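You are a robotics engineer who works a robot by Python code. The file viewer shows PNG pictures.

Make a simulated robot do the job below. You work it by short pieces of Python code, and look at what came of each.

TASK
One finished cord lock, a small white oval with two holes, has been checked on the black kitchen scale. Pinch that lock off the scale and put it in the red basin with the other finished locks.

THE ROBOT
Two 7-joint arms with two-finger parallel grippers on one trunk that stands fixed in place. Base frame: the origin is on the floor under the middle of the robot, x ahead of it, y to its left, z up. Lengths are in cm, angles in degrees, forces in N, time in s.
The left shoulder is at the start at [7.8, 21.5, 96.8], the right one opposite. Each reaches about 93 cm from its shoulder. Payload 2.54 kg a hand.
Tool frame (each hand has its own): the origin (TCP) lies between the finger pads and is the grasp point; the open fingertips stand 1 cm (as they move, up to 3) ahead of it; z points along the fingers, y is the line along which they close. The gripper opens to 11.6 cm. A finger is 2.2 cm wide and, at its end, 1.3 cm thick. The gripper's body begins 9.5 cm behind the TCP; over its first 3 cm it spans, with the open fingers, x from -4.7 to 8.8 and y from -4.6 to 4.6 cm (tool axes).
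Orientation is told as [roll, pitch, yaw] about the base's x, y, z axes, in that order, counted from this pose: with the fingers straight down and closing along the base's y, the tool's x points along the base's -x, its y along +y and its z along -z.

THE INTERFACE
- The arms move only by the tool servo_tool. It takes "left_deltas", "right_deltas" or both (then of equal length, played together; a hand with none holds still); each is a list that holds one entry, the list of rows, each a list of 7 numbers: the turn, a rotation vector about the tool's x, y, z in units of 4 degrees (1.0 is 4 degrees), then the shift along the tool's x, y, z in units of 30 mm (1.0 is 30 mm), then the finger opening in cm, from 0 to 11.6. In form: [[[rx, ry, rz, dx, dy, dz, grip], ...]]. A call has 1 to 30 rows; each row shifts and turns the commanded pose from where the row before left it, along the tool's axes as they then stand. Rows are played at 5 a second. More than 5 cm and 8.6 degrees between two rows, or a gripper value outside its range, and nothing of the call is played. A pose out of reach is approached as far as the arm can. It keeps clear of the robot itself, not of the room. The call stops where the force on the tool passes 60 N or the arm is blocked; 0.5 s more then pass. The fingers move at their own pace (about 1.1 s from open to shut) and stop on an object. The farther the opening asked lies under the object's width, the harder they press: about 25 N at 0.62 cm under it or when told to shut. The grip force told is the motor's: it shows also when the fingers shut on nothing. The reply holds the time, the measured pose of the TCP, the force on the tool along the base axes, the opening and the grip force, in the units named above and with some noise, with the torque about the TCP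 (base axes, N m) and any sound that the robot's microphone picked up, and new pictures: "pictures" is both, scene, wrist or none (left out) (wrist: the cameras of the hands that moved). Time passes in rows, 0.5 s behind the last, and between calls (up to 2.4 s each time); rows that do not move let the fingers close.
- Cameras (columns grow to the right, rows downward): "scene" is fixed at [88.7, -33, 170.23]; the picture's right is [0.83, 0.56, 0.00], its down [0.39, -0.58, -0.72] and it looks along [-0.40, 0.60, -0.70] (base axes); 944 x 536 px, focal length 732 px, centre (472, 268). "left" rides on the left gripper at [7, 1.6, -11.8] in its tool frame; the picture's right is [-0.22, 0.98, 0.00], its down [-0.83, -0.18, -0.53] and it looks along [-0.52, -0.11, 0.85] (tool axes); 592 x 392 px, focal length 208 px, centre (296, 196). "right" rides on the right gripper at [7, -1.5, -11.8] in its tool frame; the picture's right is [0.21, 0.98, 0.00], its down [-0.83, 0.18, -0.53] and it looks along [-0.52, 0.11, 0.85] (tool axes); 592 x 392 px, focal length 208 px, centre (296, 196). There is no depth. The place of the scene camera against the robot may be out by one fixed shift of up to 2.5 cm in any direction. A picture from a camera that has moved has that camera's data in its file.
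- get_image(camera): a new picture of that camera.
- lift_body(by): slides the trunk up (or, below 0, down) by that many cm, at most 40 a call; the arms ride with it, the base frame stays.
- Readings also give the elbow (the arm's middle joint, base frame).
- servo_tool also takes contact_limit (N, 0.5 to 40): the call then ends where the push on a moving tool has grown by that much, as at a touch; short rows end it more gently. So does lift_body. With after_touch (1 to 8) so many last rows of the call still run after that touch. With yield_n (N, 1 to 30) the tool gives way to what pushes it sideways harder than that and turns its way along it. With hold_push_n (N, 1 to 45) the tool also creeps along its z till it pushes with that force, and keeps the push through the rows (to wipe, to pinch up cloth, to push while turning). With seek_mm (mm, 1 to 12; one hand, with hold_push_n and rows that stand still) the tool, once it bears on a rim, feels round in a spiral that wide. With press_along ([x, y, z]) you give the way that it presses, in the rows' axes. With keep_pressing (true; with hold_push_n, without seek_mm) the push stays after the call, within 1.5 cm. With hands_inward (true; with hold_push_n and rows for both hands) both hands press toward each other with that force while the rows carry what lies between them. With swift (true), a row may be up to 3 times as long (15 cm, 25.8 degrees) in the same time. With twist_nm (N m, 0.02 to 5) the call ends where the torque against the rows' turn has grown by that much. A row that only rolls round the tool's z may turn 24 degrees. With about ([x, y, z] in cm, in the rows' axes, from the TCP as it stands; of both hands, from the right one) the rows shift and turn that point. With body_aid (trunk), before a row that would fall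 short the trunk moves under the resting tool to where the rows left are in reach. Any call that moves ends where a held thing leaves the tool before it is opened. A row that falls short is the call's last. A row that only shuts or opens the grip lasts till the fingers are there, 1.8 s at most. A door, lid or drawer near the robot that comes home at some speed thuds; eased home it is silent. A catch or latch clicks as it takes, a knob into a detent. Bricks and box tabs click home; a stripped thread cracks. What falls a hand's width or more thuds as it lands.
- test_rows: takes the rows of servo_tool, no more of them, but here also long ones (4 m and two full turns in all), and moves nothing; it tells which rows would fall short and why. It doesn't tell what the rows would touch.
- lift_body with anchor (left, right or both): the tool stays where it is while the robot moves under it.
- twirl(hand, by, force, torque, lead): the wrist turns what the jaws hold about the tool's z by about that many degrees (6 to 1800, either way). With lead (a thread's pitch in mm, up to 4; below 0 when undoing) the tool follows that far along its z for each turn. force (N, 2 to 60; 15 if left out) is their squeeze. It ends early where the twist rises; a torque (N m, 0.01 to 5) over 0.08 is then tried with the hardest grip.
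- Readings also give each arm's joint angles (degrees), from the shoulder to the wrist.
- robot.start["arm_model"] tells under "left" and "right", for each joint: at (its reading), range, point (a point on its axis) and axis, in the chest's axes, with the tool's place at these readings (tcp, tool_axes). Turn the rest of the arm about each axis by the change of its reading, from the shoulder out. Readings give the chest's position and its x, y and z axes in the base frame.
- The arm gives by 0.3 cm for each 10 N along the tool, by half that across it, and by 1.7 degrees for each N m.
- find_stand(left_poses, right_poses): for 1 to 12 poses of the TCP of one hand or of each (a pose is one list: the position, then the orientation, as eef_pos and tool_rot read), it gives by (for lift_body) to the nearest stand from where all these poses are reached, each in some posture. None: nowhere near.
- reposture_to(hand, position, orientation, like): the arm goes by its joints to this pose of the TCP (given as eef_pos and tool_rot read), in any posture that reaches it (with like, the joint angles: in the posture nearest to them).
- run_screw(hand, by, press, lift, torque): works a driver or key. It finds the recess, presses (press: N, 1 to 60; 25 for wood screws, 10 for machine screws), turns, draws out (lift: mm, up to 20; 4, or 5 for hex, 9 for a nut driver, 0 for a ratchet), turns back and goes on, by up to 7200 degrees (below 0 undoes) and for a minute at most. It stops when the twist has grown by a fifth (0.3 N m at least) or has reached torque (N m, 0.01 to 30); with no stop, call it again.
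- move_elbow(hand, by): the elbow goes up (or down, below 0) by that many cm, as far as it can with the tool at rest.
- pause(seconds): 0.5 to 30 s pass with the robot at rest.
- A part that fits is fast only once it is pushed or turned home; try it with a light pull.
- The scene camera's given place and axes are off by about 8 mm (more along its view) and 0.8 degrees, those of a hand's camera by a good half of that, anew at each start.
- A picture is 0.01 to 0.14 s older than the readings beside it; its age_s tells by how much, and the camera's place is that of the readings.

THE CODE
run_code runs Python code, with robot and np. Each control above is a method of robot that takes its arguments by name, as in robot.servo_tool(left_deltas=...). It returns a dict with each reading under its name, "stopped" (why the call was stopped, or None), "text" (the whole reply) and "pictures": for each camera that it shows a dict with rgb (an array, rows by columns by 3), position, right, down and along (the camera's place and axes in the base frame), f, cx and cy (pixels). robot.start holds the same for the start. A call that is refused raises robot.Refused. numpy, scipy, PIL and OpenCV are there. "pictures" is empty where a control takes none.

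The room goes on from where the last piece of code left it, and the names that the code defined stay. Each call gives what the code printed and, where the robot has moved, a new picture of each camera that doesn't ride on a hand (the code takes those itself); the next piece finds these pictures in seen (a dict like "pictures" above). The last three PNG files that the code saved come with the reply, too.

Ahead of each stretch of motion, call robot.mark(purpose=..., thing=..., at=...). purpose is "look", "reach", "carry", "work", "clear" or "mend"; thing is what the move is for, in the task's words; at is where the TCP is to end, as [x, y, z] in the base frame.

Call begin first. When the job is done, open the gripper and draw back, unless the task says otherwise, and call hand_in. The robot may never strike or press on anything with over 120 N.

Request:
begin()

```text
The code runs in /workdir/runs/start0.
clock: 0.0
left_eef_pos: [31.42, 43.71, 100.72]
left_tool_rot: [0.0, 0.0, 0.1]
left_contact_force: [-0.2, 0.0, -0.2]
left_torque: [0.0, 0.0, 0.0]
left_grip_width: 11.6
left_grip_force: 0.1
left_joint angles: [30.1, 128.6, -7.8, 110.9, 131.3, -100.6, 11.8]
left_elbow: [-1.46, 48.98, 116.27]
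right_eef_pos: [39.92, 7.66, 104.66]
right_tool_rot: [0.1, 0.0, 0.1]
right_contact_force: [0.8, 0.0, -0.5]
right_torque: [0.03, 0.01, 0.01]
right_grip_width: 11.6
right_grip_force: 0.0
right_joint angles: [126.3, 7.9, -79.9, 84.9, 125.9, -105.8, 85.4]
right_elbow: [35.72, -24.55, 117.77]
trunk travel left (down, up): [-20.5, 8.4]
chest position: [4.71, -0.07, 96.85]
chest axes: [[1.0, 0.0004, 0.0], [-0.0004, 1.0, 0.0], [0.0, 0.0, 1.0]]
at 0 s; pictures: scene
```

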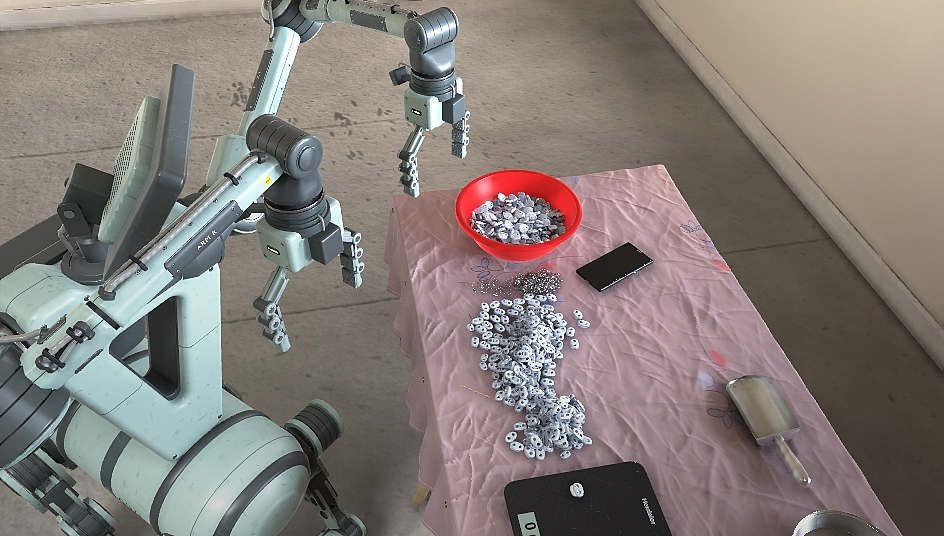

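```python
from PIL import Image
print(robot.start.keys())
print(robot.start['arm_model'])
P={}
for c in ['scene','left','right']:
    r=robot.get_image(camera=c)
    p=r['pictures'][c]; P[c]=p
    print(c,{k:v for k,v in p.items() if k!='rgb'})
Image.fromarray(P['scene']['rgb']).crop((440,380,720,536)).resize((1400,780),Image.LANCZOS).save('a.png')
Image.fromarray(P['left']['rgb']).resize((1184,784),Image.LANCZOS).save('b.png')
Image.fromarray(P['right']['rgb']).resize((1184,784),Image.LANCZOS).save('c.png')
```

```text
dict_keys(['stopped', 'text', 'clock', 'left_eef_pos', 'left_tool_rot', 'left_contact_force', 'left_torque', 'left_grip_width', 'left_grip_force', 'left_joint angles', 'left_elbow', 'right_eef_pos', 'right_tool_rot', 'right_contact_force', 'right_torque', 'right_grip_width', 'right_grip_force', 'right_joint angles', 'right_elbow', 'trunk travel left (down, up)', 'chest position', 'chest axes', 'pictures', 'arm_model'])
{'left': {'at': [30.07, 128.58, -7.84, 110.93, 131.28, -100.64, 11.75], 'range': [[-66.0, 170.0], [-23.0, 147.0], [-147.0, 147.0], [2.0, 144.0], [-164.0, 164.0], [-115.0, 115.0], [-172.0, 172.0]], 'point': [[3.0, 15.06, 0.0], [3.0, 21.5, 0.0], [-0.28, 29.71, 5.67], [-6.11, 49.03, 19.7], [4.42, 48.38, 23.01], [26.67, 43.76, 27.28], [26.67, 43.76, 21.78]], 'axis': [[0.0, -1.0, 0.0], [0.8654, 0.0, 0.501], [0.3125, -0.7817, -0.5397], [0.27, 0.6178, -0.7385], [-0.9623, 0.1998, -0.1847], [-0.2033, -0.9791, -0.0001], [-0.0001, -0.0001, 1.0]], 'slides': [False, False, False, False, False, False, False], 'tcp': [26.67, 43.76, 3.78], 'tool_axes': [[-1.0, -0.0005, -0.0001], [-0.0005, 1.0, 0.0001], [0.0001, 0.0001, -1.0]]}, 'right': {'at': [126.31, 7.93, -79.92, 84.89, 125.93, -105.78, 85.36], 'range': [[-66.0, 170.0], [-23.0, 147.0], [-147.0, 147.0],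 [2.0, 144.0], [-164.0, 164.0], [-115.0, 115.0], [-172.0, 172.0]], 'point': [[3.0, -15.06, 0.0], [3.0, -21.5, 0.0], [11.38, -22.95, 6.16], [30.95, -24.38, 20.97], [33.37, -14.4, 25.07], [35.15, 7.78, 31.38], [35.15, 7.78, 25.88]], 'axis': [[0.0, -1.0, 0.0], [0.5922, 0.0, -0.8058], [0.7981, -0.138, 0.5865], [-0.6025, -0.1733, 0.7791], [0.077, 0.959, 0.2729], [0.9968, -0.08, -0.0001], [0.0, 0.0009, -1.0]], 'slides': [False, False, False, False, False, False, False], 'tcp': [35.15, 7.8, 7.88], 'tool_axes': [[-1.0, -0.0009, 0.0], [-0.0009, 1.0, 0.0009], [0.0, 0.0009, -1.0]]}}
scene {'position': array([ 88.7 , -33.  , 170.23]), 'right': array([0.8294, 0.5587, 0.    ]), 'down': array([ 0.3886, -0.5768, -0.7186]), 'along': array([-0.4015,  0.596 , -0.6954]), 'f': 732.3, 'cx': 472.0, 'cy': 268.0, 'age_s': 0.074}
left {'position': array([ 24.39,  45.23, 112.33]), 'right': array([0.2131, 0.977 , 0.0014]), 'down': array([ 0.826 , -0.181 ,  0.5338]), 'along': array([ 0.5218, -0.1126, -0.8456]), 'f': 207.7, 'cx': 296.0, 'cy': 196.0, 'age_s': 0.031}
right {'position': array([ 32.93,   6.38, 116.47]), 'right': array([-0.2173,  0.9761,  0.0022]), 'down': array([0.8254, 0.1825, 0.5342]), 'along': array([ 0.521 ,  0.1179, -0.8454]), 'f': 207.7, 'cx': 296.0, 'cy': 196.0, 'age_s': 0.025}
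at 0 s; pictures: a.png, b.png, c.png
```

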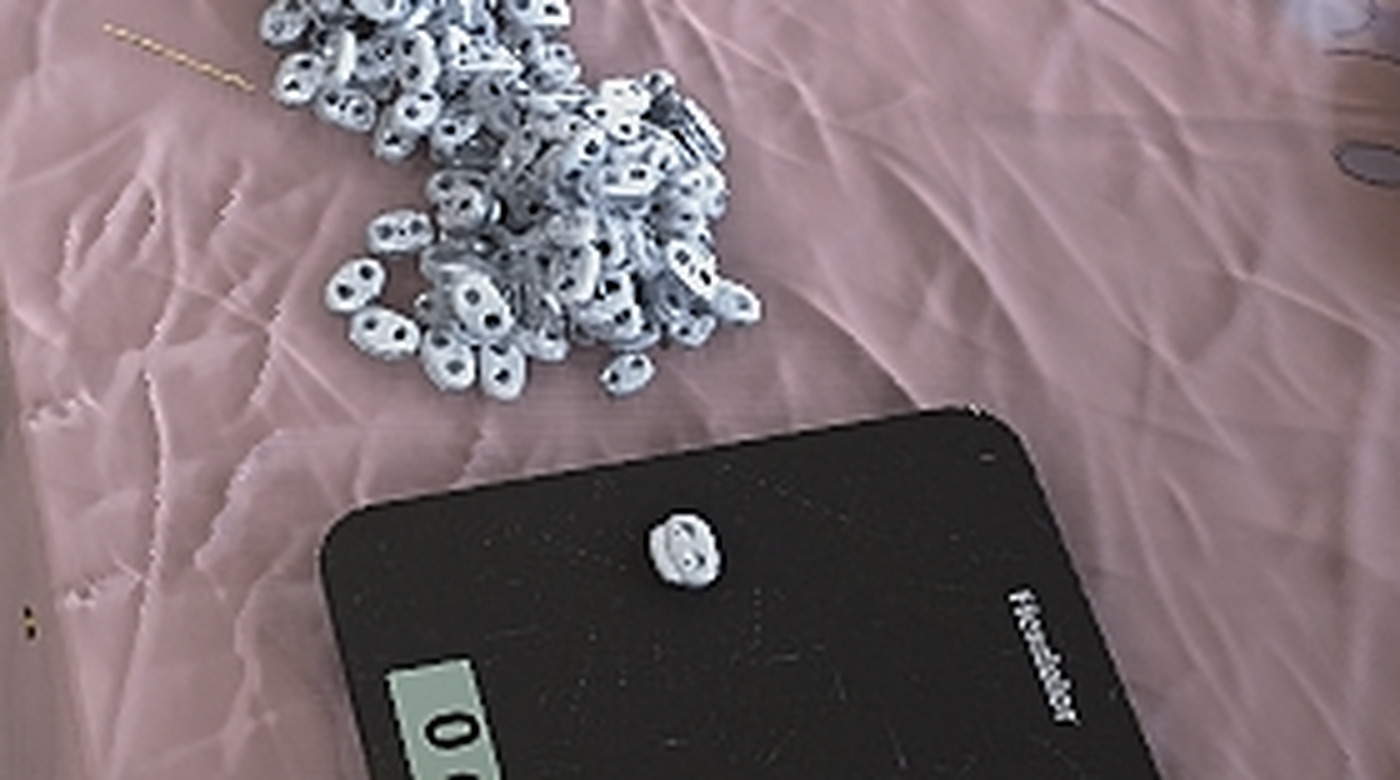

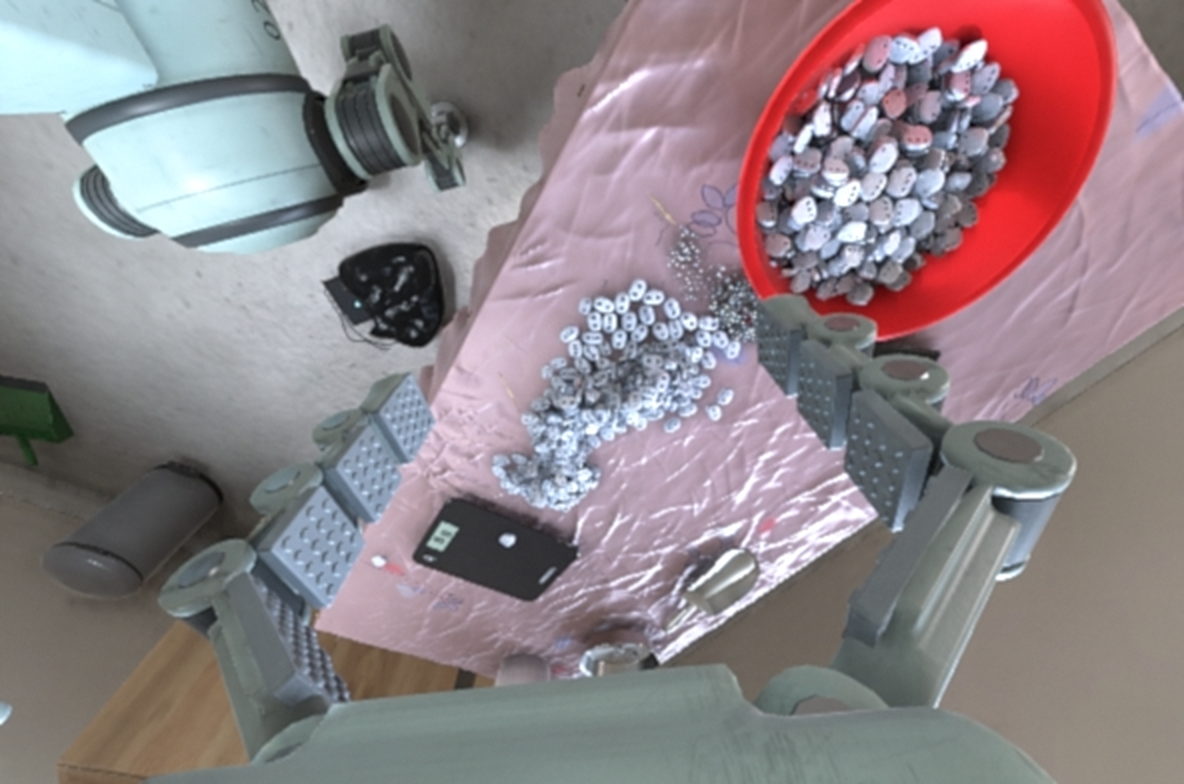

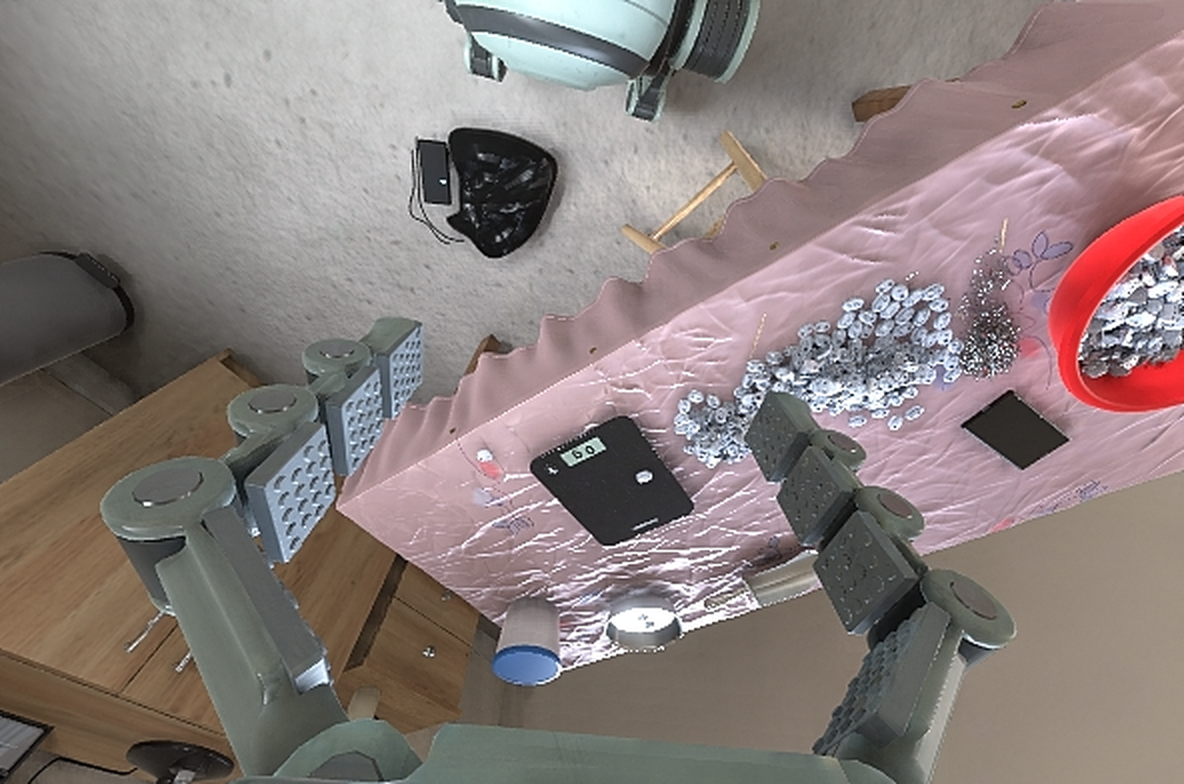

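```python
def ray(p,u,v):
    d=p['along']+p['right']*(u-p['cx'])/p['f']+p['down']*(v-p['cy'])/p['f']
    return np.array(p['position'],float),d/np.linalg.norm(d)
def tri(rs):
    A=np.zeros((3,3));b=np.zeros(3)
    for o,d in rs:
        M=np.eye(3)-np.outer(d,d);A+=M;b+=M@o
    x=np.linalg.solve(A,b)
    return x,[round(float(np.linalg.norm(np.cross(x-o,d))),2) for o,d in rs]
def onz(p,u,v,z):
    o,d=ray(p,u,v);return o+d*(z-o[2])/d[2]
def proj(p,x):
    d=np.array(x)-p['position'];z=d@p['along']
    return np.array([p['cx']+p['f']*(d@p['right'])/z,p['cy']+p['f']*(d@p['down'])/z])
def crop(p,u,v,w,h,s,name):
    Image.fromarray(p['rgb']).crop((u-w,v-h,u+w,v+h)).resize((2*w*s,2*h*s),Image.BICUBIC).save(name)
L=[ray(P['scene'],577.2,490),ray(P['left'],253.8,270.2),ray(P['right'],322,238.5)]
print(tri(L),tri(L[1:]),tri([L[0],L[2]]),tri(L[:2]))
# phone corners
print(tri([ray(P['scene'],576,270),ray(P['right'],504,195)]))
print(tri([ray(P['scene'],600,292),ray(P['right'],481,213)]))
print(tri([ray(P['scene'],654,260),ray(P['right'],511.5,235)]))
crop(P['scene'],577,490,20,20,20,'a.png')
crop(P['right'],310,240,50,40,10,'b.png')
crop(P['scene'],520,215,80,60,7,'c.png')
```

```text
(array([71.47968004, 21.97753462, 72.55088357]), [1.27, 0.39, 1.05]) (array([71.52072067, 22.573389  , 72.97703391]), [0.44, 0.44]) (array([71.28231933, 21.52475677, 73.20536694]), [1.11, 1.11]) (array([71.39592982, 21.63663157, 71.92184428]), [0.74, 0.74])
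(array([48.60153085, 62.57307782, 72.23510028]), [0.67, 0.67])
(array([54.84885118, 60.65996303, 71.88827225]), [1.03, 1.03])
(array([59.68490165, 74.1158598 , 72.15682593]), [1.01, 1.01])
at 0 s; pictures: a.png, b.png, c.png
```

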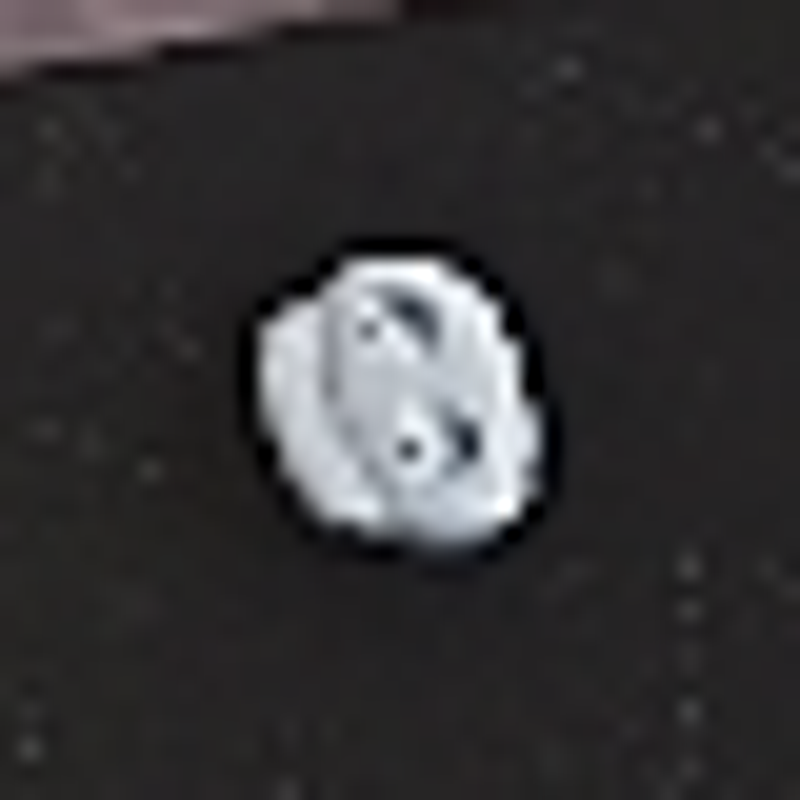

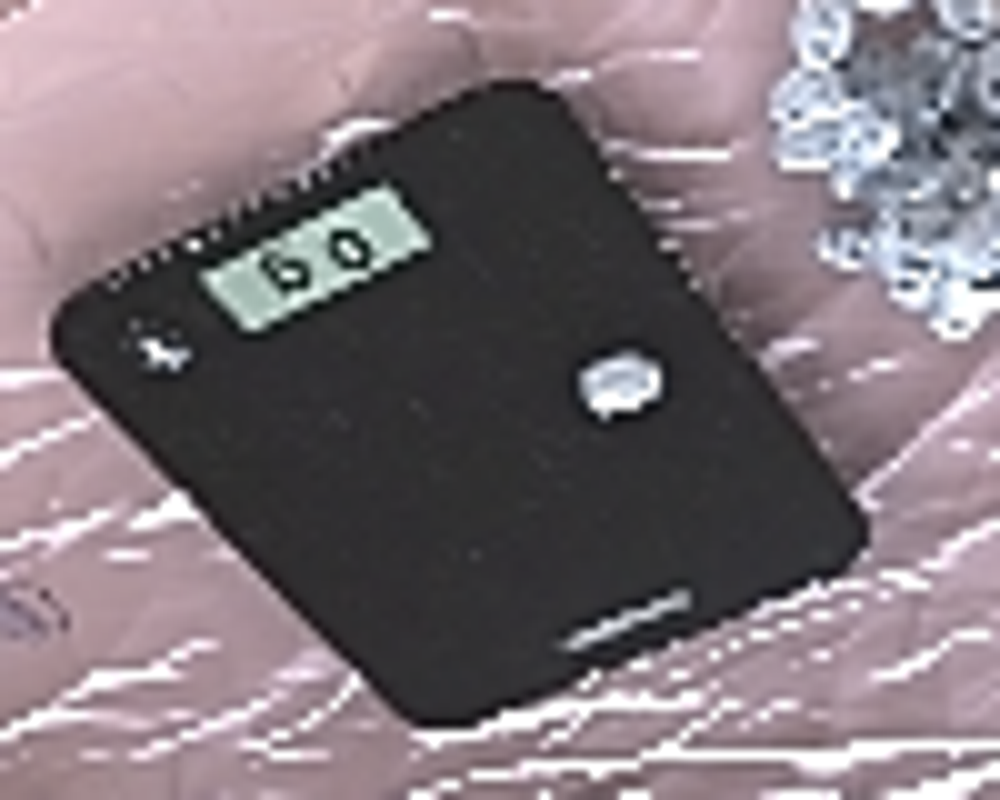

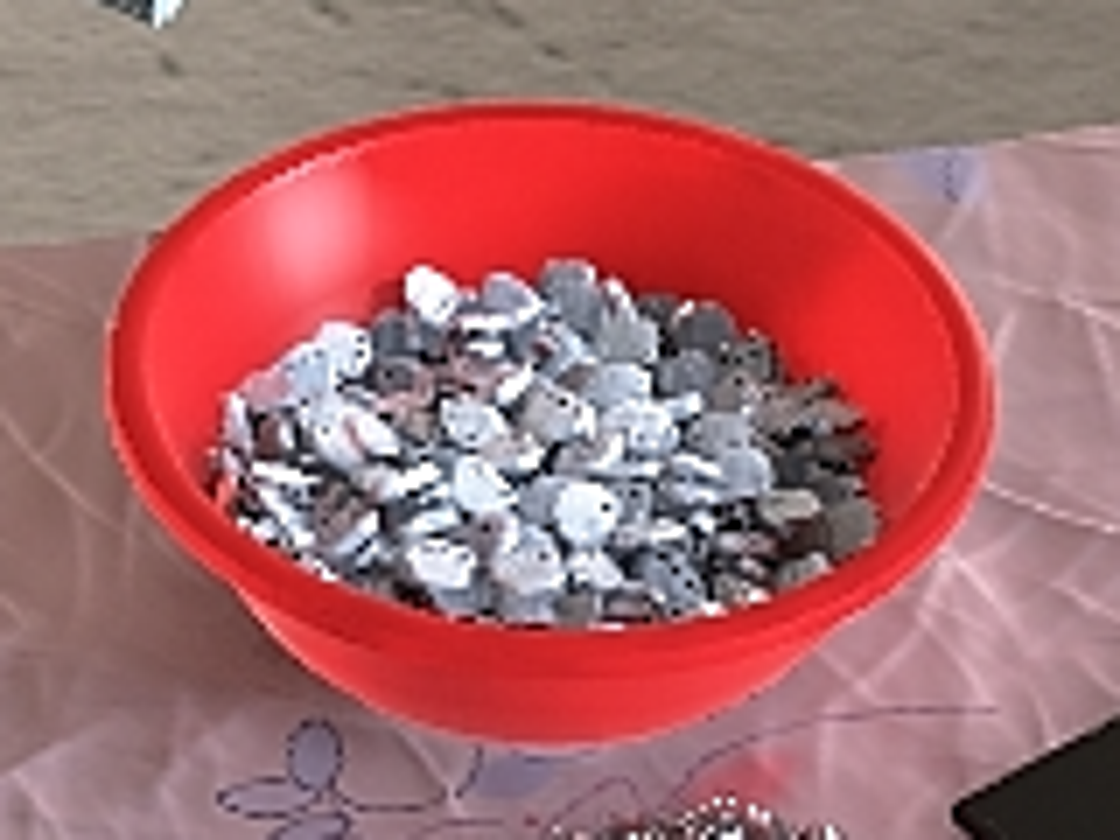

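```python
import cv2
from scipy.optimize import least_squares
from scipy.spatial.transform import Rotation as Rot
np.set_printoptions(precision=2,suppress=True)
s=P['scene']
a=onz(s,557+395/20,470+315/20,73);b=onz(s,557+437/20,470+440/20,73)
print(a,b,np.degrees(np.arctan2(*(a-b)[[1,0]])))
for uv in [(390,255),(460,548),(255,340),(330,525),(540,420)]:
    print(uv,onz(s,557+uv[0]/20,470+uv[1]/20,73))
# rim points
rs=[(108,360),(150,240),(300,143),(530,101),(750,135),(900,225),(995,400),(950,520)]
rs=[(440+u/7,155+v/7) for u,v in rs]
rl=[(738,220),(760,130),(810,52),(1115,60),(1095,160),(1030,255),(950,315),(748,280)]
rl=[(u/2,v/2) for u,v in rl]
rr=[(1049,320),(1070,255),(1120,215),(1175,196),(1070,392),(1130,411)]
rr=[(u/2,v/2) for u,v in rr]
for z in [77,78,79,80,81,82,83]:
  out=[]
  for c,pts in [('scene',rs),('left',rl),('right',rr)]:
    X=np.array([onz(P[c],u,v,z)[:2] for u,v in pts])
    r=least_squares(lambda q:np.linalg.norm(X-q[:2],axis=1)-q[2],[*X.mean(0),12])
    out.append(r.x)
  print(z,out)
print('scale',[onz(s,u,v,72.5) for u,v in [(502,482),(641,459),(672,536),(514,536)]])
print('scale R',[onz(P['right'],260+u/10,200+v/10,72.5) for u,v in [(535,65),(885,550),(425,745),(35,325)]])
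```

```text
[70.81 20.95 73.  ] [71.53 20.23 73.  ] 135.42363157863602
(390, 255) [70.55 21.36 73.  ]
(460, 548) [72.07 19.57 73.  ]
(255, 340) [70.05 20.2  73.  ]
(330, 525) [71.21 19.21 73.  ]
(540, 420) [72.08 20.79 73.  ]
77 [array([32.79, 66.56, 12.69]), array([33.36, 68.4 , 13.03]), array([33.21, 67.37, 13.73])]
78 [array([33.39, 65.5 , 12.56]), array([33.1 , 67.74, 12.66]), array([33.21, 65.82, 13.39])]
79 [array([33.99, 64.43, 12.42]), array([32.85, 67.09, 12.29]), array([33.2 , 64.28, 13.04])]
80 [array([34.59, 63.36, 12.29]), array([32.6 , 66.43, 11.92]), array([33.19, 62.73, 12.69])]
81 [array([35.19, 62.29, 12.15]), array([32.34, 65.78, 11.55]), array([33.19, 61.19, 12.34])]
82 [array([35.78, 61.22, 12.01]), array([32.09, 65.12, 11.19]), array([33.18, 59.64, 11.99])]
83 [array([36.38, 60.16, 11.88]), array([31.83, 64.47, 10.82]), array([33.17, 58.1 , 11.65])]
scale [array([61.29, 15.61, 72.5 ]), array([76.66, 30.6 , 72.5 ]), array([85.36, 21.81, 72.5 ]), array([67.11,  9.52, 72.5 ])]
scale R [array([62.19, 17.63, 72.5 ]), array([77.37, 32.8 , 72.5 ]), array([89.39, 21.24, 72.5 ]), array([73.87,  6.22, 72.5 ])]
at 0 s; pictures: none, as the robot has not moved
```

```python
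R0=np.diag([-1.,1,-1])
def Rof(rpy): return Rot.from_euler('xyz',rpy,degrees=True).as_matrix()@R0
def rows_from(p,R,poses):
    rows=[];p=np.array(p,float)
    for q,Q,g in poses:
        rv=Rot.from_matrix(R.T@Q).as_rotvec(degrees=True)/4
        d=R.T@(np.array(q)-p)/3
        rows.append([*map(float,rv),*map(float,d),float(g)]);p=np.array(q,float);R=Q
    return rows
def line(p,R,g,q,Q,h,n,ease=True):
    rv=Rot.from_matrix(R.T@Q).as_rotvec();out=[]
    p=np.array(p,float);q=np.array(q,float)
    for i in range(1,n+1):
        t=i/n
        if ease:t=t*t*(3-2*t)
        out.append((p+(q-p)*t,R@Rot.from_rotvec(rv*t).as_matrix(),g+(h-g)*t))
    return out
st=robot.start
p0=np.array(st['left_eef_pos']);Rs=Rof(st['left_tool_rot'])
Rg=Rof([0,0,-45])
hover=np.array([71.3,22.2,85])
path=line(p0,Rs,11.6,hover,Rg,4.2,17)
rows=rows_from(p0,Rs,path)
print(robot.test_rows(left_deltas=[rows])['text'])
t=rows_from(p0,Rs,[(hover,Rg,4),([71.5,22,74.5],Rg,4),([68,26,88],Rg,4),([33,66,88],Rof([0,0,-10]),4),([33,66,78],Rof([0,0,-10]),4)])
print(robot.test_rows(left_deltas=[t])['text'])
t=rows_from(p0,Rs,[(hover,Rg,4),([71.5,22,74.5],Rg,4),([68,26,88],Rg,4),([33,66,88],Rg,4),([33,66,78],Rg,4)])
print(robot.test_rows(left_deltas=[t])['text'])
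```

```text
left hand would fall short: row 14, 15, 16, 17 (row 14: joint 1, 2 at its end (1 is at the shoulder); short by 1.6 cm and 1.0 degrees; another posture of the arm reaches the last pose; with body_aid the robot looks for a place from which the rows are in reach)
left hand would fall short: row 1, 2, 3, 4 (row 1: joint 1, 2 at its end (1 is at the shoulder); short by 5.7 cm and 6.0 degrees; another posture of the arm reaches the last pose; with body_aid the robot looks for a place from which the rows are in reach)
left hand would fall short: row 1, 2, 3, 4 (row 1: joint 1, 2 at its end (1 is at the shoulder); short by 5.7 cm and 6.0 degrees; another posture of the arm reaches the last pose; with body_aid the robot looks for a place from which the rows are in reach)
at 0 s; pictures: scene
```

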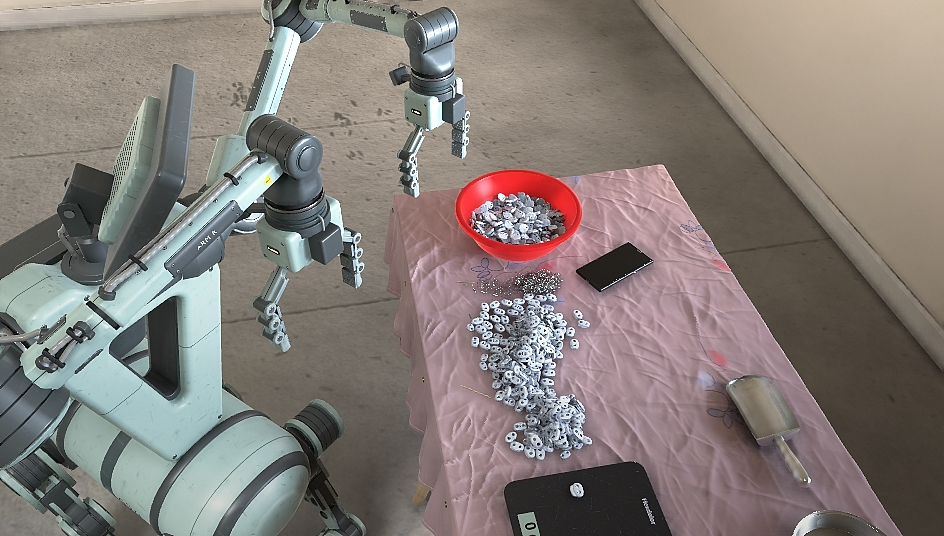

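```python
AM=st['arm_model']
chest=np.array(st['chest position']);CA=np.array(st['chest axes']).T
def fk(q,hand='left',chest=chest):
    m=AM[hand];R=np.eye(3);t=np.zeros(3);pts=[]
    for i in range(7):
        pt=np.array(m['point'][i]);ax=np.array(m['axis'][i]);ax=ax/np.linalg.norm(ax)
        pts.append(R@pt+t)
        Ri=Rot.from_rotvec(ax*np.radians(q[i]-m['at'][i])).as_matrix()
        t=t+R@(pt-Ri@pt);R=R@Ri
    return chest+CA@(R@np.array(m['tcp'])+t),CA@R@np.array(m['tool_axes']).T,[chest+CA@x for x in pts]
q0=np.array(st['left_joint angles'])
print(fk(q0)[:2])
rng_=np.array(AM['left']['range'])
def ik(p,R,qi,w=0.002,qr=None):
    qr=qi if qr is None else qr
    def f(q):
        a,B,_=fk(q)
        return np.r_[a-p,Rot.from_matrix(B@R.T).as_rotvec()*40,w*(q-qr)]
    r=least_squares(f,np.clip(qi,rng_[:,0]+3.1,rng_[:,1]-3.1),bounds=(rng_[:,0]+3,rng_[:,1]-3))
    return r.x,np.linalg.norm(r.fun[:6])
rg=np.random.default_rng(0);sols=[]
for k in range(40):
    qi=rg.uniform(rng_[:,0],rng_[:,1])
    q,e=ik(hover,Rg,qi,qr=q0)
    if e<0.1 and not any(np.abs(q-x).max()<5 for x in sols):
        sols.append(q);print(q,e,np.linalg.norm(q-q0),fk(q)[2][3])
print(fk(st['right_joint angles'],'right')[2])
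```

```text
(array([ 31.38,  43.69, 100.68]), array([[-1., -0.,  0.],
       [-0.,  1.,  0.],
       [-0., -0., -1.]]))
[ 119.31   15.12 -144.     48.    -38.55   81.24  149.44] 0.0025908944041570445 352.4225465768561 [ 38.22  29.44 112.13]
[ 111.99  -20.    120.17   47.89 -119.96  -88.42  -66.97] 0.019260022469573895 344.40582913712046 [ 39.13  11.1  108.45]
[  90.27   22.15  -64.04   48.01   72.07 -109.23  -22.18] 0.0033599488533371446 163.7323346955844 [40.79 32.97 97.88]
[112.07 -20.   120.35  47.96  59.88  88.33 113.04] 0.0067676287763748216 316.5888069747174 [ 39.11  11.1  108.49]
[ 87.6  -19.38  56.49  48.   114.92 112.   111.95] 0.0022271030338638417 297.97499199441216 [41.29 11.41 96.55]
[  87.6   -19.37   56.48   47.98  -65.06 -112.    -68.04] 0.00609126583103286 279.91366987372436 [41.3  11.42 96.55]
[array([  7.72, -15.13,  96.85]), array([  7.72, -21.57,  96.85]), array([ 16.1 , -23.01, 103.01]), array([ 35.67, -24.42, 117.82]), array([ 38.08, -14.44, 121.91]), array([ 39.84,   7.75, 128.22]), array([ 39.84,   7.74, 122.72])]
at 0 s; pictures: none, as the robot has not moved
```

```python
for qi in [[100,22,-80,48,85,-104,-30],[108,20,-100,48,100,-97,-40]]:
    qh,e=ik(hover,Rg,np.array(qi,float));print(qh,e)
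    for t in np.linspace(0,1,11):
        a,B,pts=fk(q0+(qh-q0)*t);print(round(t,1),a,B[:,2],'elb',pts[3],'wr',pts[5])
    print(ik(np.array([71.5,22,75]),Rg,qh))
    qb,e=ik(np.array([33,66,88]),Rof([0,0,10]),qh);print(qb,e,fk(qb)[2][3])
    qb,e=ik(np.array([33,66,79]),Rof([0,0,10]),qh);print(qb,e,fk(qb)[2][3])
```

```text
[  96.39   23.97  -80.01   47.99   85.9  -103.25  -20.98] 0.0001420550562632867
0.0 [ 31.38  43.69 100.68] [ 0.  0. -1.] elb [ -1.44  48.95 116.55] wr [ 31.34  43.7  124.18]
0.1 [33.89 47.45 98.36] [ 0.08 -0.14 -0.99] elb [ -0.36  52.54 110.87] wr [ 31.94  50.78 121.54]
0.2 [37.16 49.92 94.89] [ 0.13 -0.26 -0.96] elb [  2.24  55.01 105.33] wr [ 34.08  56.12 117.35]
0.3 [41.27 50.66 90.84] [ 0.14 -0.36 -0.92] elb [  6.19  56.28 100.38] wr [ 37.9   59.19 112.47]
0.4 [46.08 49.52 86.85] [ 0.12 -0.43 -0.89] elb [11.23 56.31 96.44] wr [ 43.14  59.7  107.83]
0.5 [51.22 46.63 83.5 ] [ 0.08 -0.47 -0.88] elb [16.95 55.11 93.8 ] wr [ 49.29  57.65 104.17]
0.6 [56.29 42.38 81.17] [ 0.03 -0.46 -0.89] elb [22.92 52.73 92.61] wr [ 55.65  53.29 101.97]
0.7 [60.96 37.32 80.07] [-0.02 -0.41 -0.91] elb [28.64 49.27 92.9 ] wr [ 61.53  47.04 101.46]
0.8 [65.04 32.   80.29] [-0.06 -0.32 -0.95] elb [33.68 44.85 94.55] wr [ 66.34  39.43 102.55]
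0.9 [68.48 26.87 81.9 ] [-0.05 -0.18 -0.98] elb [37.64 39.66 97.32] wr [ 69.67  30.99 105.01]
1.0 [71.3 22.2 85. ] [-0.  0. -1.] elb [ 40.24  33.86 100.84] wr [ 71.3  22.2 108.5]
(array([ 87.91,  25.74, -81.67,  51.77,  83.91, -94.65, -19.39]), np.float64(0.00015458089546690652))
[  79.95  100.89  -58.21   85.73   90.31 -112.     -4.61] 0.001586685794099519 [ 3.01 56.12 98.75]
[  95.83  104.15  -85.15   90.16   88.58 -100.51   -4.22] 0.001098913520586293 [ 1.08 55.85 96.35]
[ 104.52   23.94 -100.39   47.99  102.77  -95.63  -21.57] 0.00026552417726957527
0.0 [ 31.38  43.69 100.68] [ 0.  0. -1.] elb [ -1.44  48.95 116.55] wr [ 31.34  43.7  124.18]
0.1 [33.78 47.11 97.78] [ 0.08 -0.18 -0.98] elb [ -0.53  52.57 110.69] wr [ 31.96  51.35 120.82]
0.2 [37.09 49.   93.79] [ 0.12 -0.33 -0.94] elb [  2.05  55.05 105.04] wr [ 34.32  56.83 115.77]
0.3 [41.32 48.97 89.37] [ 0.12 -0.45 -0.88] elb [  6.12  56.3  100.11] wr [ 38.5   59.59 110.14]
0.4 [46.2  46.98 85.23] [ 0.09 -0.53 -0.84] elb [11.34 56.3  96.37] wr [ 44.13  59.48 105.02]
0.5 [51.28 43.36 81.88] [ 0.03 -0.57 -0.82] elb [17.26 55.05 94.12] wr [ 50.52  56.68 101.23]
0.6 [56.13 38.7  79.65] [-0.03 -0.55 -0.83] elb [23.34 52.63 93.52] wr [56.9  51.68 99.23]
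0.7 [60.53 33.72 78.69] [-0.09 -0.49 -0.87] elb [29.05 49.14 94.53] wr [62.55 45.13 99.13]
0.8 [64.44 29.08 79.09] [-0.11 -0.37 -0.92] elb [33.89 44.73 96.97] wr [ 66.99  37.68 100.81]
0.9 [68.01 25.22 81.08] [-0.08 -0.2  -0.98] elb [ 37.48  39.57 100.51] wr [ 69.95  29.92 104.02]
1.0 [71.3 22.2 85. ] [-0. -0. -1.] elb [ 39.53  33.85 104.72] wr [ 71.3  22.2 108.5]
(array([  96.7 ,   25.47, -102.2 ,   51.76,  100.51,  -86.5 ,  -19.71]), np.float64(0.00015796024209578953))
[  79.97  100.89  -58.22   85.73   90.31 -112.     -4.61] 0.0025062725593101754 [ 3.01 56.12 98.75]
[ 104.78  104.09  -91.59   90.16   86.38 -102.75   -4.32] 0.0010957278493246275 [ 1.34 55.86 95.12]
at 0 s; pictures: none, as the robot has not moved
```

```python
h1=np.array([67,24,91.])
qh,e=ik(h1,Rg,np.array([108,26,-90,56,100,-104,-20.]));print(qh,e)
for t in np.linspace(0,1,11):
    a,B,pts=fk(q0+(qh-q0)*t)
    low=min((a+B@np.array([0,sy*7.5,1]))[2] for sy in(-1,1))
    print(round(t,1),a,round(low,1),'elb',pts[3],'wr',pts[5])
print(robot.find_stand(left_poses=[[67,24,91,0,0,-45],[71.5,22,74.5,0,0,-45],[33,66,87,0,0,0],[33,66,78,0,0,0]])['text'])
```

```text
[ 107.28   31.57  -91.44   59.37   98.93 -104.01  -16.32] 0.00013711479615690226
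0.0 [ 31.38  43.69 100.68] 99.7 elb [ -1.44  48.95 116.55] wr [ 31.34  43.7  124.18]
0.1 [33.18 46.84 98.25] 96.1 elb [ -0.86  52.34 111.01] wr [ 31.51  50.44 121.41]
0.2 [35.87 48.63 94.96] 91.9 elb [  1.31  54.76 105.66] wr [ 33.3   55.34 117.34]
0.3 [39.51 48.77 91.44] 87.6 elb [  4.93  56.13 101.01] wr [ 36.79  57.98 112.89]
0.4 [43.86 47.25 88.25] 84.0 elb [ 9.69 56.43 97.46] wr [ 41.7   58.19 108.94]
0.5 [48.54 44.29 85.85] 81.4 elb [15.17 55.65 95.32] wr [ 47.45  56.05 106.17]
0.6 [53.16 40.31 84.51] 80.2 elb [20.91 53.83 94.74] wr [ 53.33  51.85 104.98]
0.7 [57.41 35.83 84.3 ] 80.3 elb [26.41 51.06 95.73] wr [ 58.66  46.03 105.44]
0.8 [61.14 31.38 85.27] 82.0 elb [31.2  47.42 98.13] wr [ 62.91  39.12 107.38]
0.9 [64.33 27.36 87.45] 85.1 elb [ 34.88  43.04 101.67] wr [ 65.73  31.64 110.52]
1.0 [67. 24. 91.] 90.0 elb [ 37.18  38.06 105.97] wr [ 67.   24.  114.5]
by: 0.0
at 0 s; pictures: scene
```

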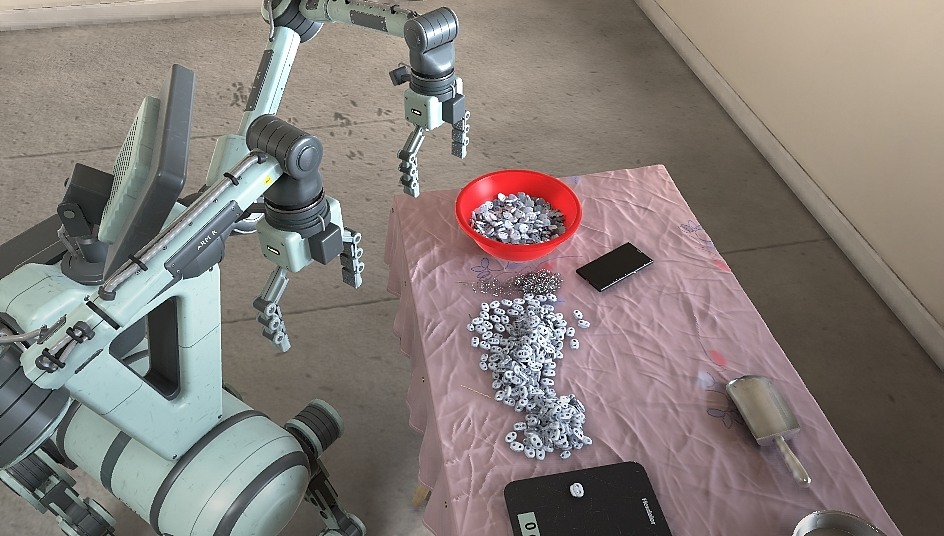

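```python
robot.mark(purpose='reach',thing='the cord lock on the scale',at=[71.5,22,74.5])
try:
    r=robot.reposture_to(hand='left',position=h1.tolist(),orientation=[0,0,-45],like=[float(x) for x in qh])
    print(r['text'])
    r1=robot.get_image(camera='left');V1=r1['pictures']['left']
    Image.fromarray(V1['rgb']).resize((1184,784),Image.LANCZOS).save('b.png')
    print(proj(V1,[71.5,22,73]))
except robot.Refused as e: print('refused',e)
```

```text
clock: 4.1
left_eef_pos: [66.92, 23.99, 91.03]
left_tool_rot: [0.2, 0.1, -44.8]
left_contact_force: [1.1, 0.0, 0.5]
left_torque: [-0.01, -0.01, -0.02]
left_grip_width: 11.6
left_grip_force: 0.0
left_joint angles: [105.2, 31.7, -87.2, 59.9, 95.8, -105.8, -15.6]
left_elbow: [37.31, 38.32, 105.1]
right_eef_pos: [39.92, 7.67, 104.66]
right_tool_rot: [0.0, 0.0, 0.1]
right_contact_force: [-0.2, -0.5, 1.1]
right_torque: [0.01, 0.0, 0.01]
right_grip_width: 11.6
right_grip_force: 0.1
right_joint angles: [126.5, 7.9, -80.2, 84.9, 126.1, -105.6, 85.3]
right_elbow: [35.81, -24.4, 118.08]
trunk travel left (down, up): [-20.5, 8.4]
chest position: [4.71, -0.07, 96.87]
chest axes: [[1.0, -0.0001, 0.0], [0.0001, 1.0, -0.0001], [0.0, 0.0001, 1.0]]
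[314.19 154.48]
at 4 s; pictures: scene, b.png
```

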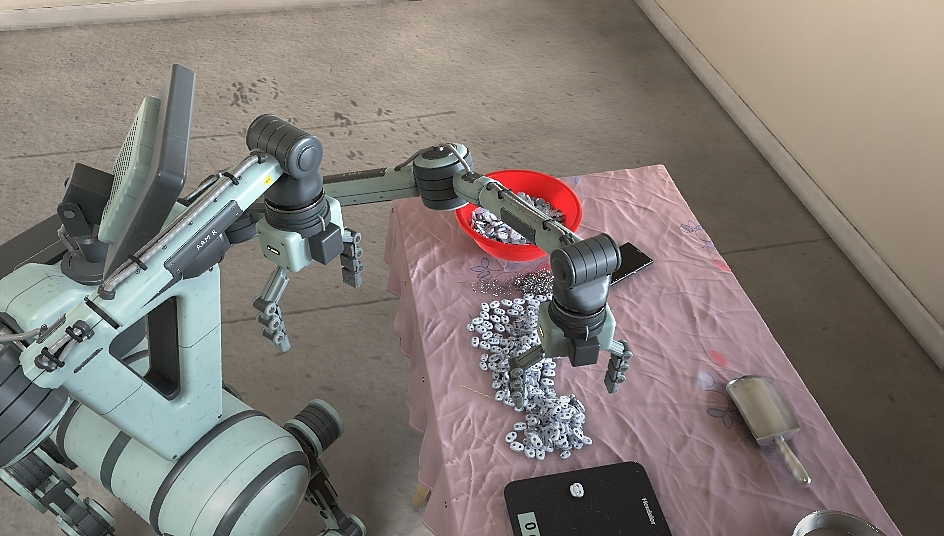

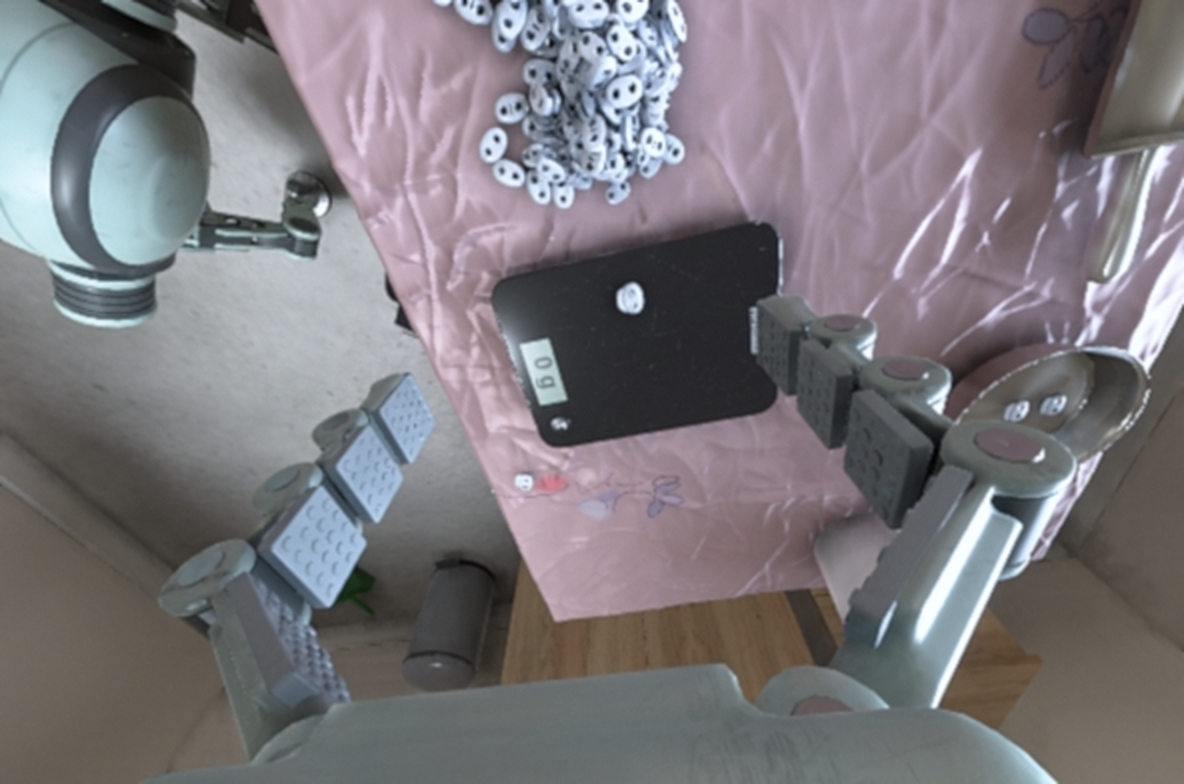

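```python
def blob(p,u,v,w=14,th=130):
    g=p['rgb'].astype(float).mean(2)[v-w:v+w,u-w:u+w]
    n,lab,stt,cen=cv2.connectedComponentsWithStats((g>th).astype(np.uint8))
    k=1+np.argmax(stt[1:,4]);from scipy.ndimage import binary_fill_holes
    ys,xs=np.nonzero(binary_fill_holes(lab==k))
    return xs+u-w+0.5,ys+v-w+0.5
def cen(p,u,v,w=14,th=130):
    x,y=blob(p,u,v,w,th);return x.mean(),y.mean()
c1=cen(V1,315,149);c0=cen(P['left'],254,270,6);cr=cen(P['right'],322,238,6);cs=cen(P['scene'],577,490,12)
print(c1,c0,cr,cs)
print(tri([ray(V1,*c1),ray(P['left'],*c0)]),tri([ray(V1,*c1),ray(P['right'],*cr)]),tri([ray(V1,*c1),ray(P['left'],*c0),ray(P['right'],*cr)]))
crop(V1,315,149,20,20,20,'a.png')
# open fingertips in tool frame
Rn=Rof(r1['left_tool_rot']);pn=np.array(r1['left_eef_pos'])
def toolray(p,rr,u,v):
    Rn=Rof(rr['left_tool_rot']);pn=np.array(rr['left_eef_pos'])
    o,d=ray(p,u,v);return Rn.T@(o-pn),Rn.T@d
for (u,v),y in [((411,373),-5.8),((436,420),-5.8),((756,303),5.8),((759,360),5.8)]:
    o,d=toolray(V1,r1,u/2,v/2);print(o,o+d*(y-o[1])/d[1])
```

```text
(np.float64(315.3909090909091), np.float64(149.4939393939394)) (np.float64(254.0), np.float64(269.92105263157896)) (np.float64(322.05882352941177), np.float64(238.55882352941177)) (np.float64(577.0133333333333), np.float64(489.96666666666664))
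(array([71.32, 22.55, 72.5 ]), [0.06, 0.06]) (array([71.22, 22.69, 73.67]), [0.28, 0.28]) (array([71.33, 22.66, 73.04]), [0.15, 0.43, 0.55])
Traceback (most recent call last):
  File "code9", line 14, in <module>
    Rn=Rof(r1['left_tool_rot']);pn=np.array(r1['left_eef_pos'])
           ~~^^^^^^^^^^^^^^^^^
KeyError: 'left_tool_rot'
at 4 s; pictures: a.png
```

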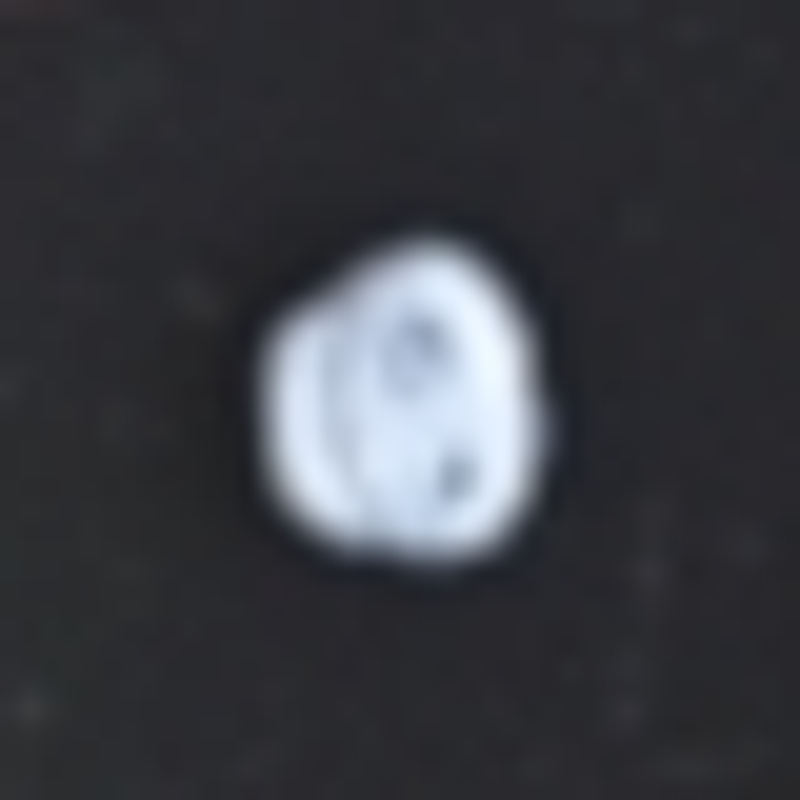

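```python
ra=r
def toolray(p,rr,u,v):
    Rn=Rof(rr['left_tool_rot']);pn=np.array(rr['left_eef_pos'])
    o,d=ray(p,u,v);return Rn.T@(o-pn),Rn.T@d
for (u,v),y in [((411,373),-5.8),((436,420),-5.8),((756,303),5.8),((759,360),5.8)]:
    o,d=toolray(V1,ra,u/2,v/2);print(o,o+d*(y-o[1])/d[1])
def brief(r):
    print({k:r[k] for k in r if k.startswith('left') or k in('stopped','clock','chest position')})
h2=np.array([71.3,22.6,79.5])
rows=rows_from(ra['left_eef_pos'],Rof(ra['left_tool_rot']),line(ra['left_eef_pos'],Rof(ra['left_tool_rot']),11.6,h2,Rg,3.6,7))
for i,x in enumerate(rows): x[6]=max(3.6,11.6-2.0*(i+1))
tt=robot.test_rows(left_deltas=[rows])['text'];print(tt)
if 'would fall short' not in tt:
    r=robot.servo_tool(left_deltas=[rows]);rb=r;brief(r)
    V2=robot.get_image(camera='left')['pictures']['left']
    Image.fromarray(V2['rgb']).resize((1184,784),Image.LANCZOS).save('b.png')
    crop(V2,296,180,70,50,9,'a.png')
    print(proj(V2,[71.3,22.6,72.8]))
```

```text
[  7.01   1.5  -11.66] [ 1.66 -5.8   0.31]
[  7.01   1.5  -11.66] [-0.33 -5.8   0.33]
[  7.01   1.5  -11.66] [1.06 5.8  1.62]
[  7.01   1.5  -11.66] [-0.99  5.8   1.37]
every row is in reach
{'stopped': None, 'clock': 5.9, 'left_eef_pos': [71.24, 22.44, 79.53], 'left_tool_rot': [0.1, 0.0, -45.0], 'left_contact_force': [1.0, -0.1, -0.2], 'left_torque': [0.0, -0.02, -0.04], 'left_grip_width': 3.56, 'left_grip_force': 0.0, 'left_joint angles': [95.5, 26.5, -89.7, 52.0, 92.1, -95.2, -19.3], 'left_elbow': [39.9, 35.29, 99.74], "left joints allow a turn about the tool's z of": [150.0, -190.0], 'chest position': [4.71, -0.06, 96.81]}
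[296.76 156.61]
at 6 s; pictures: scene, b.png, a.png
```

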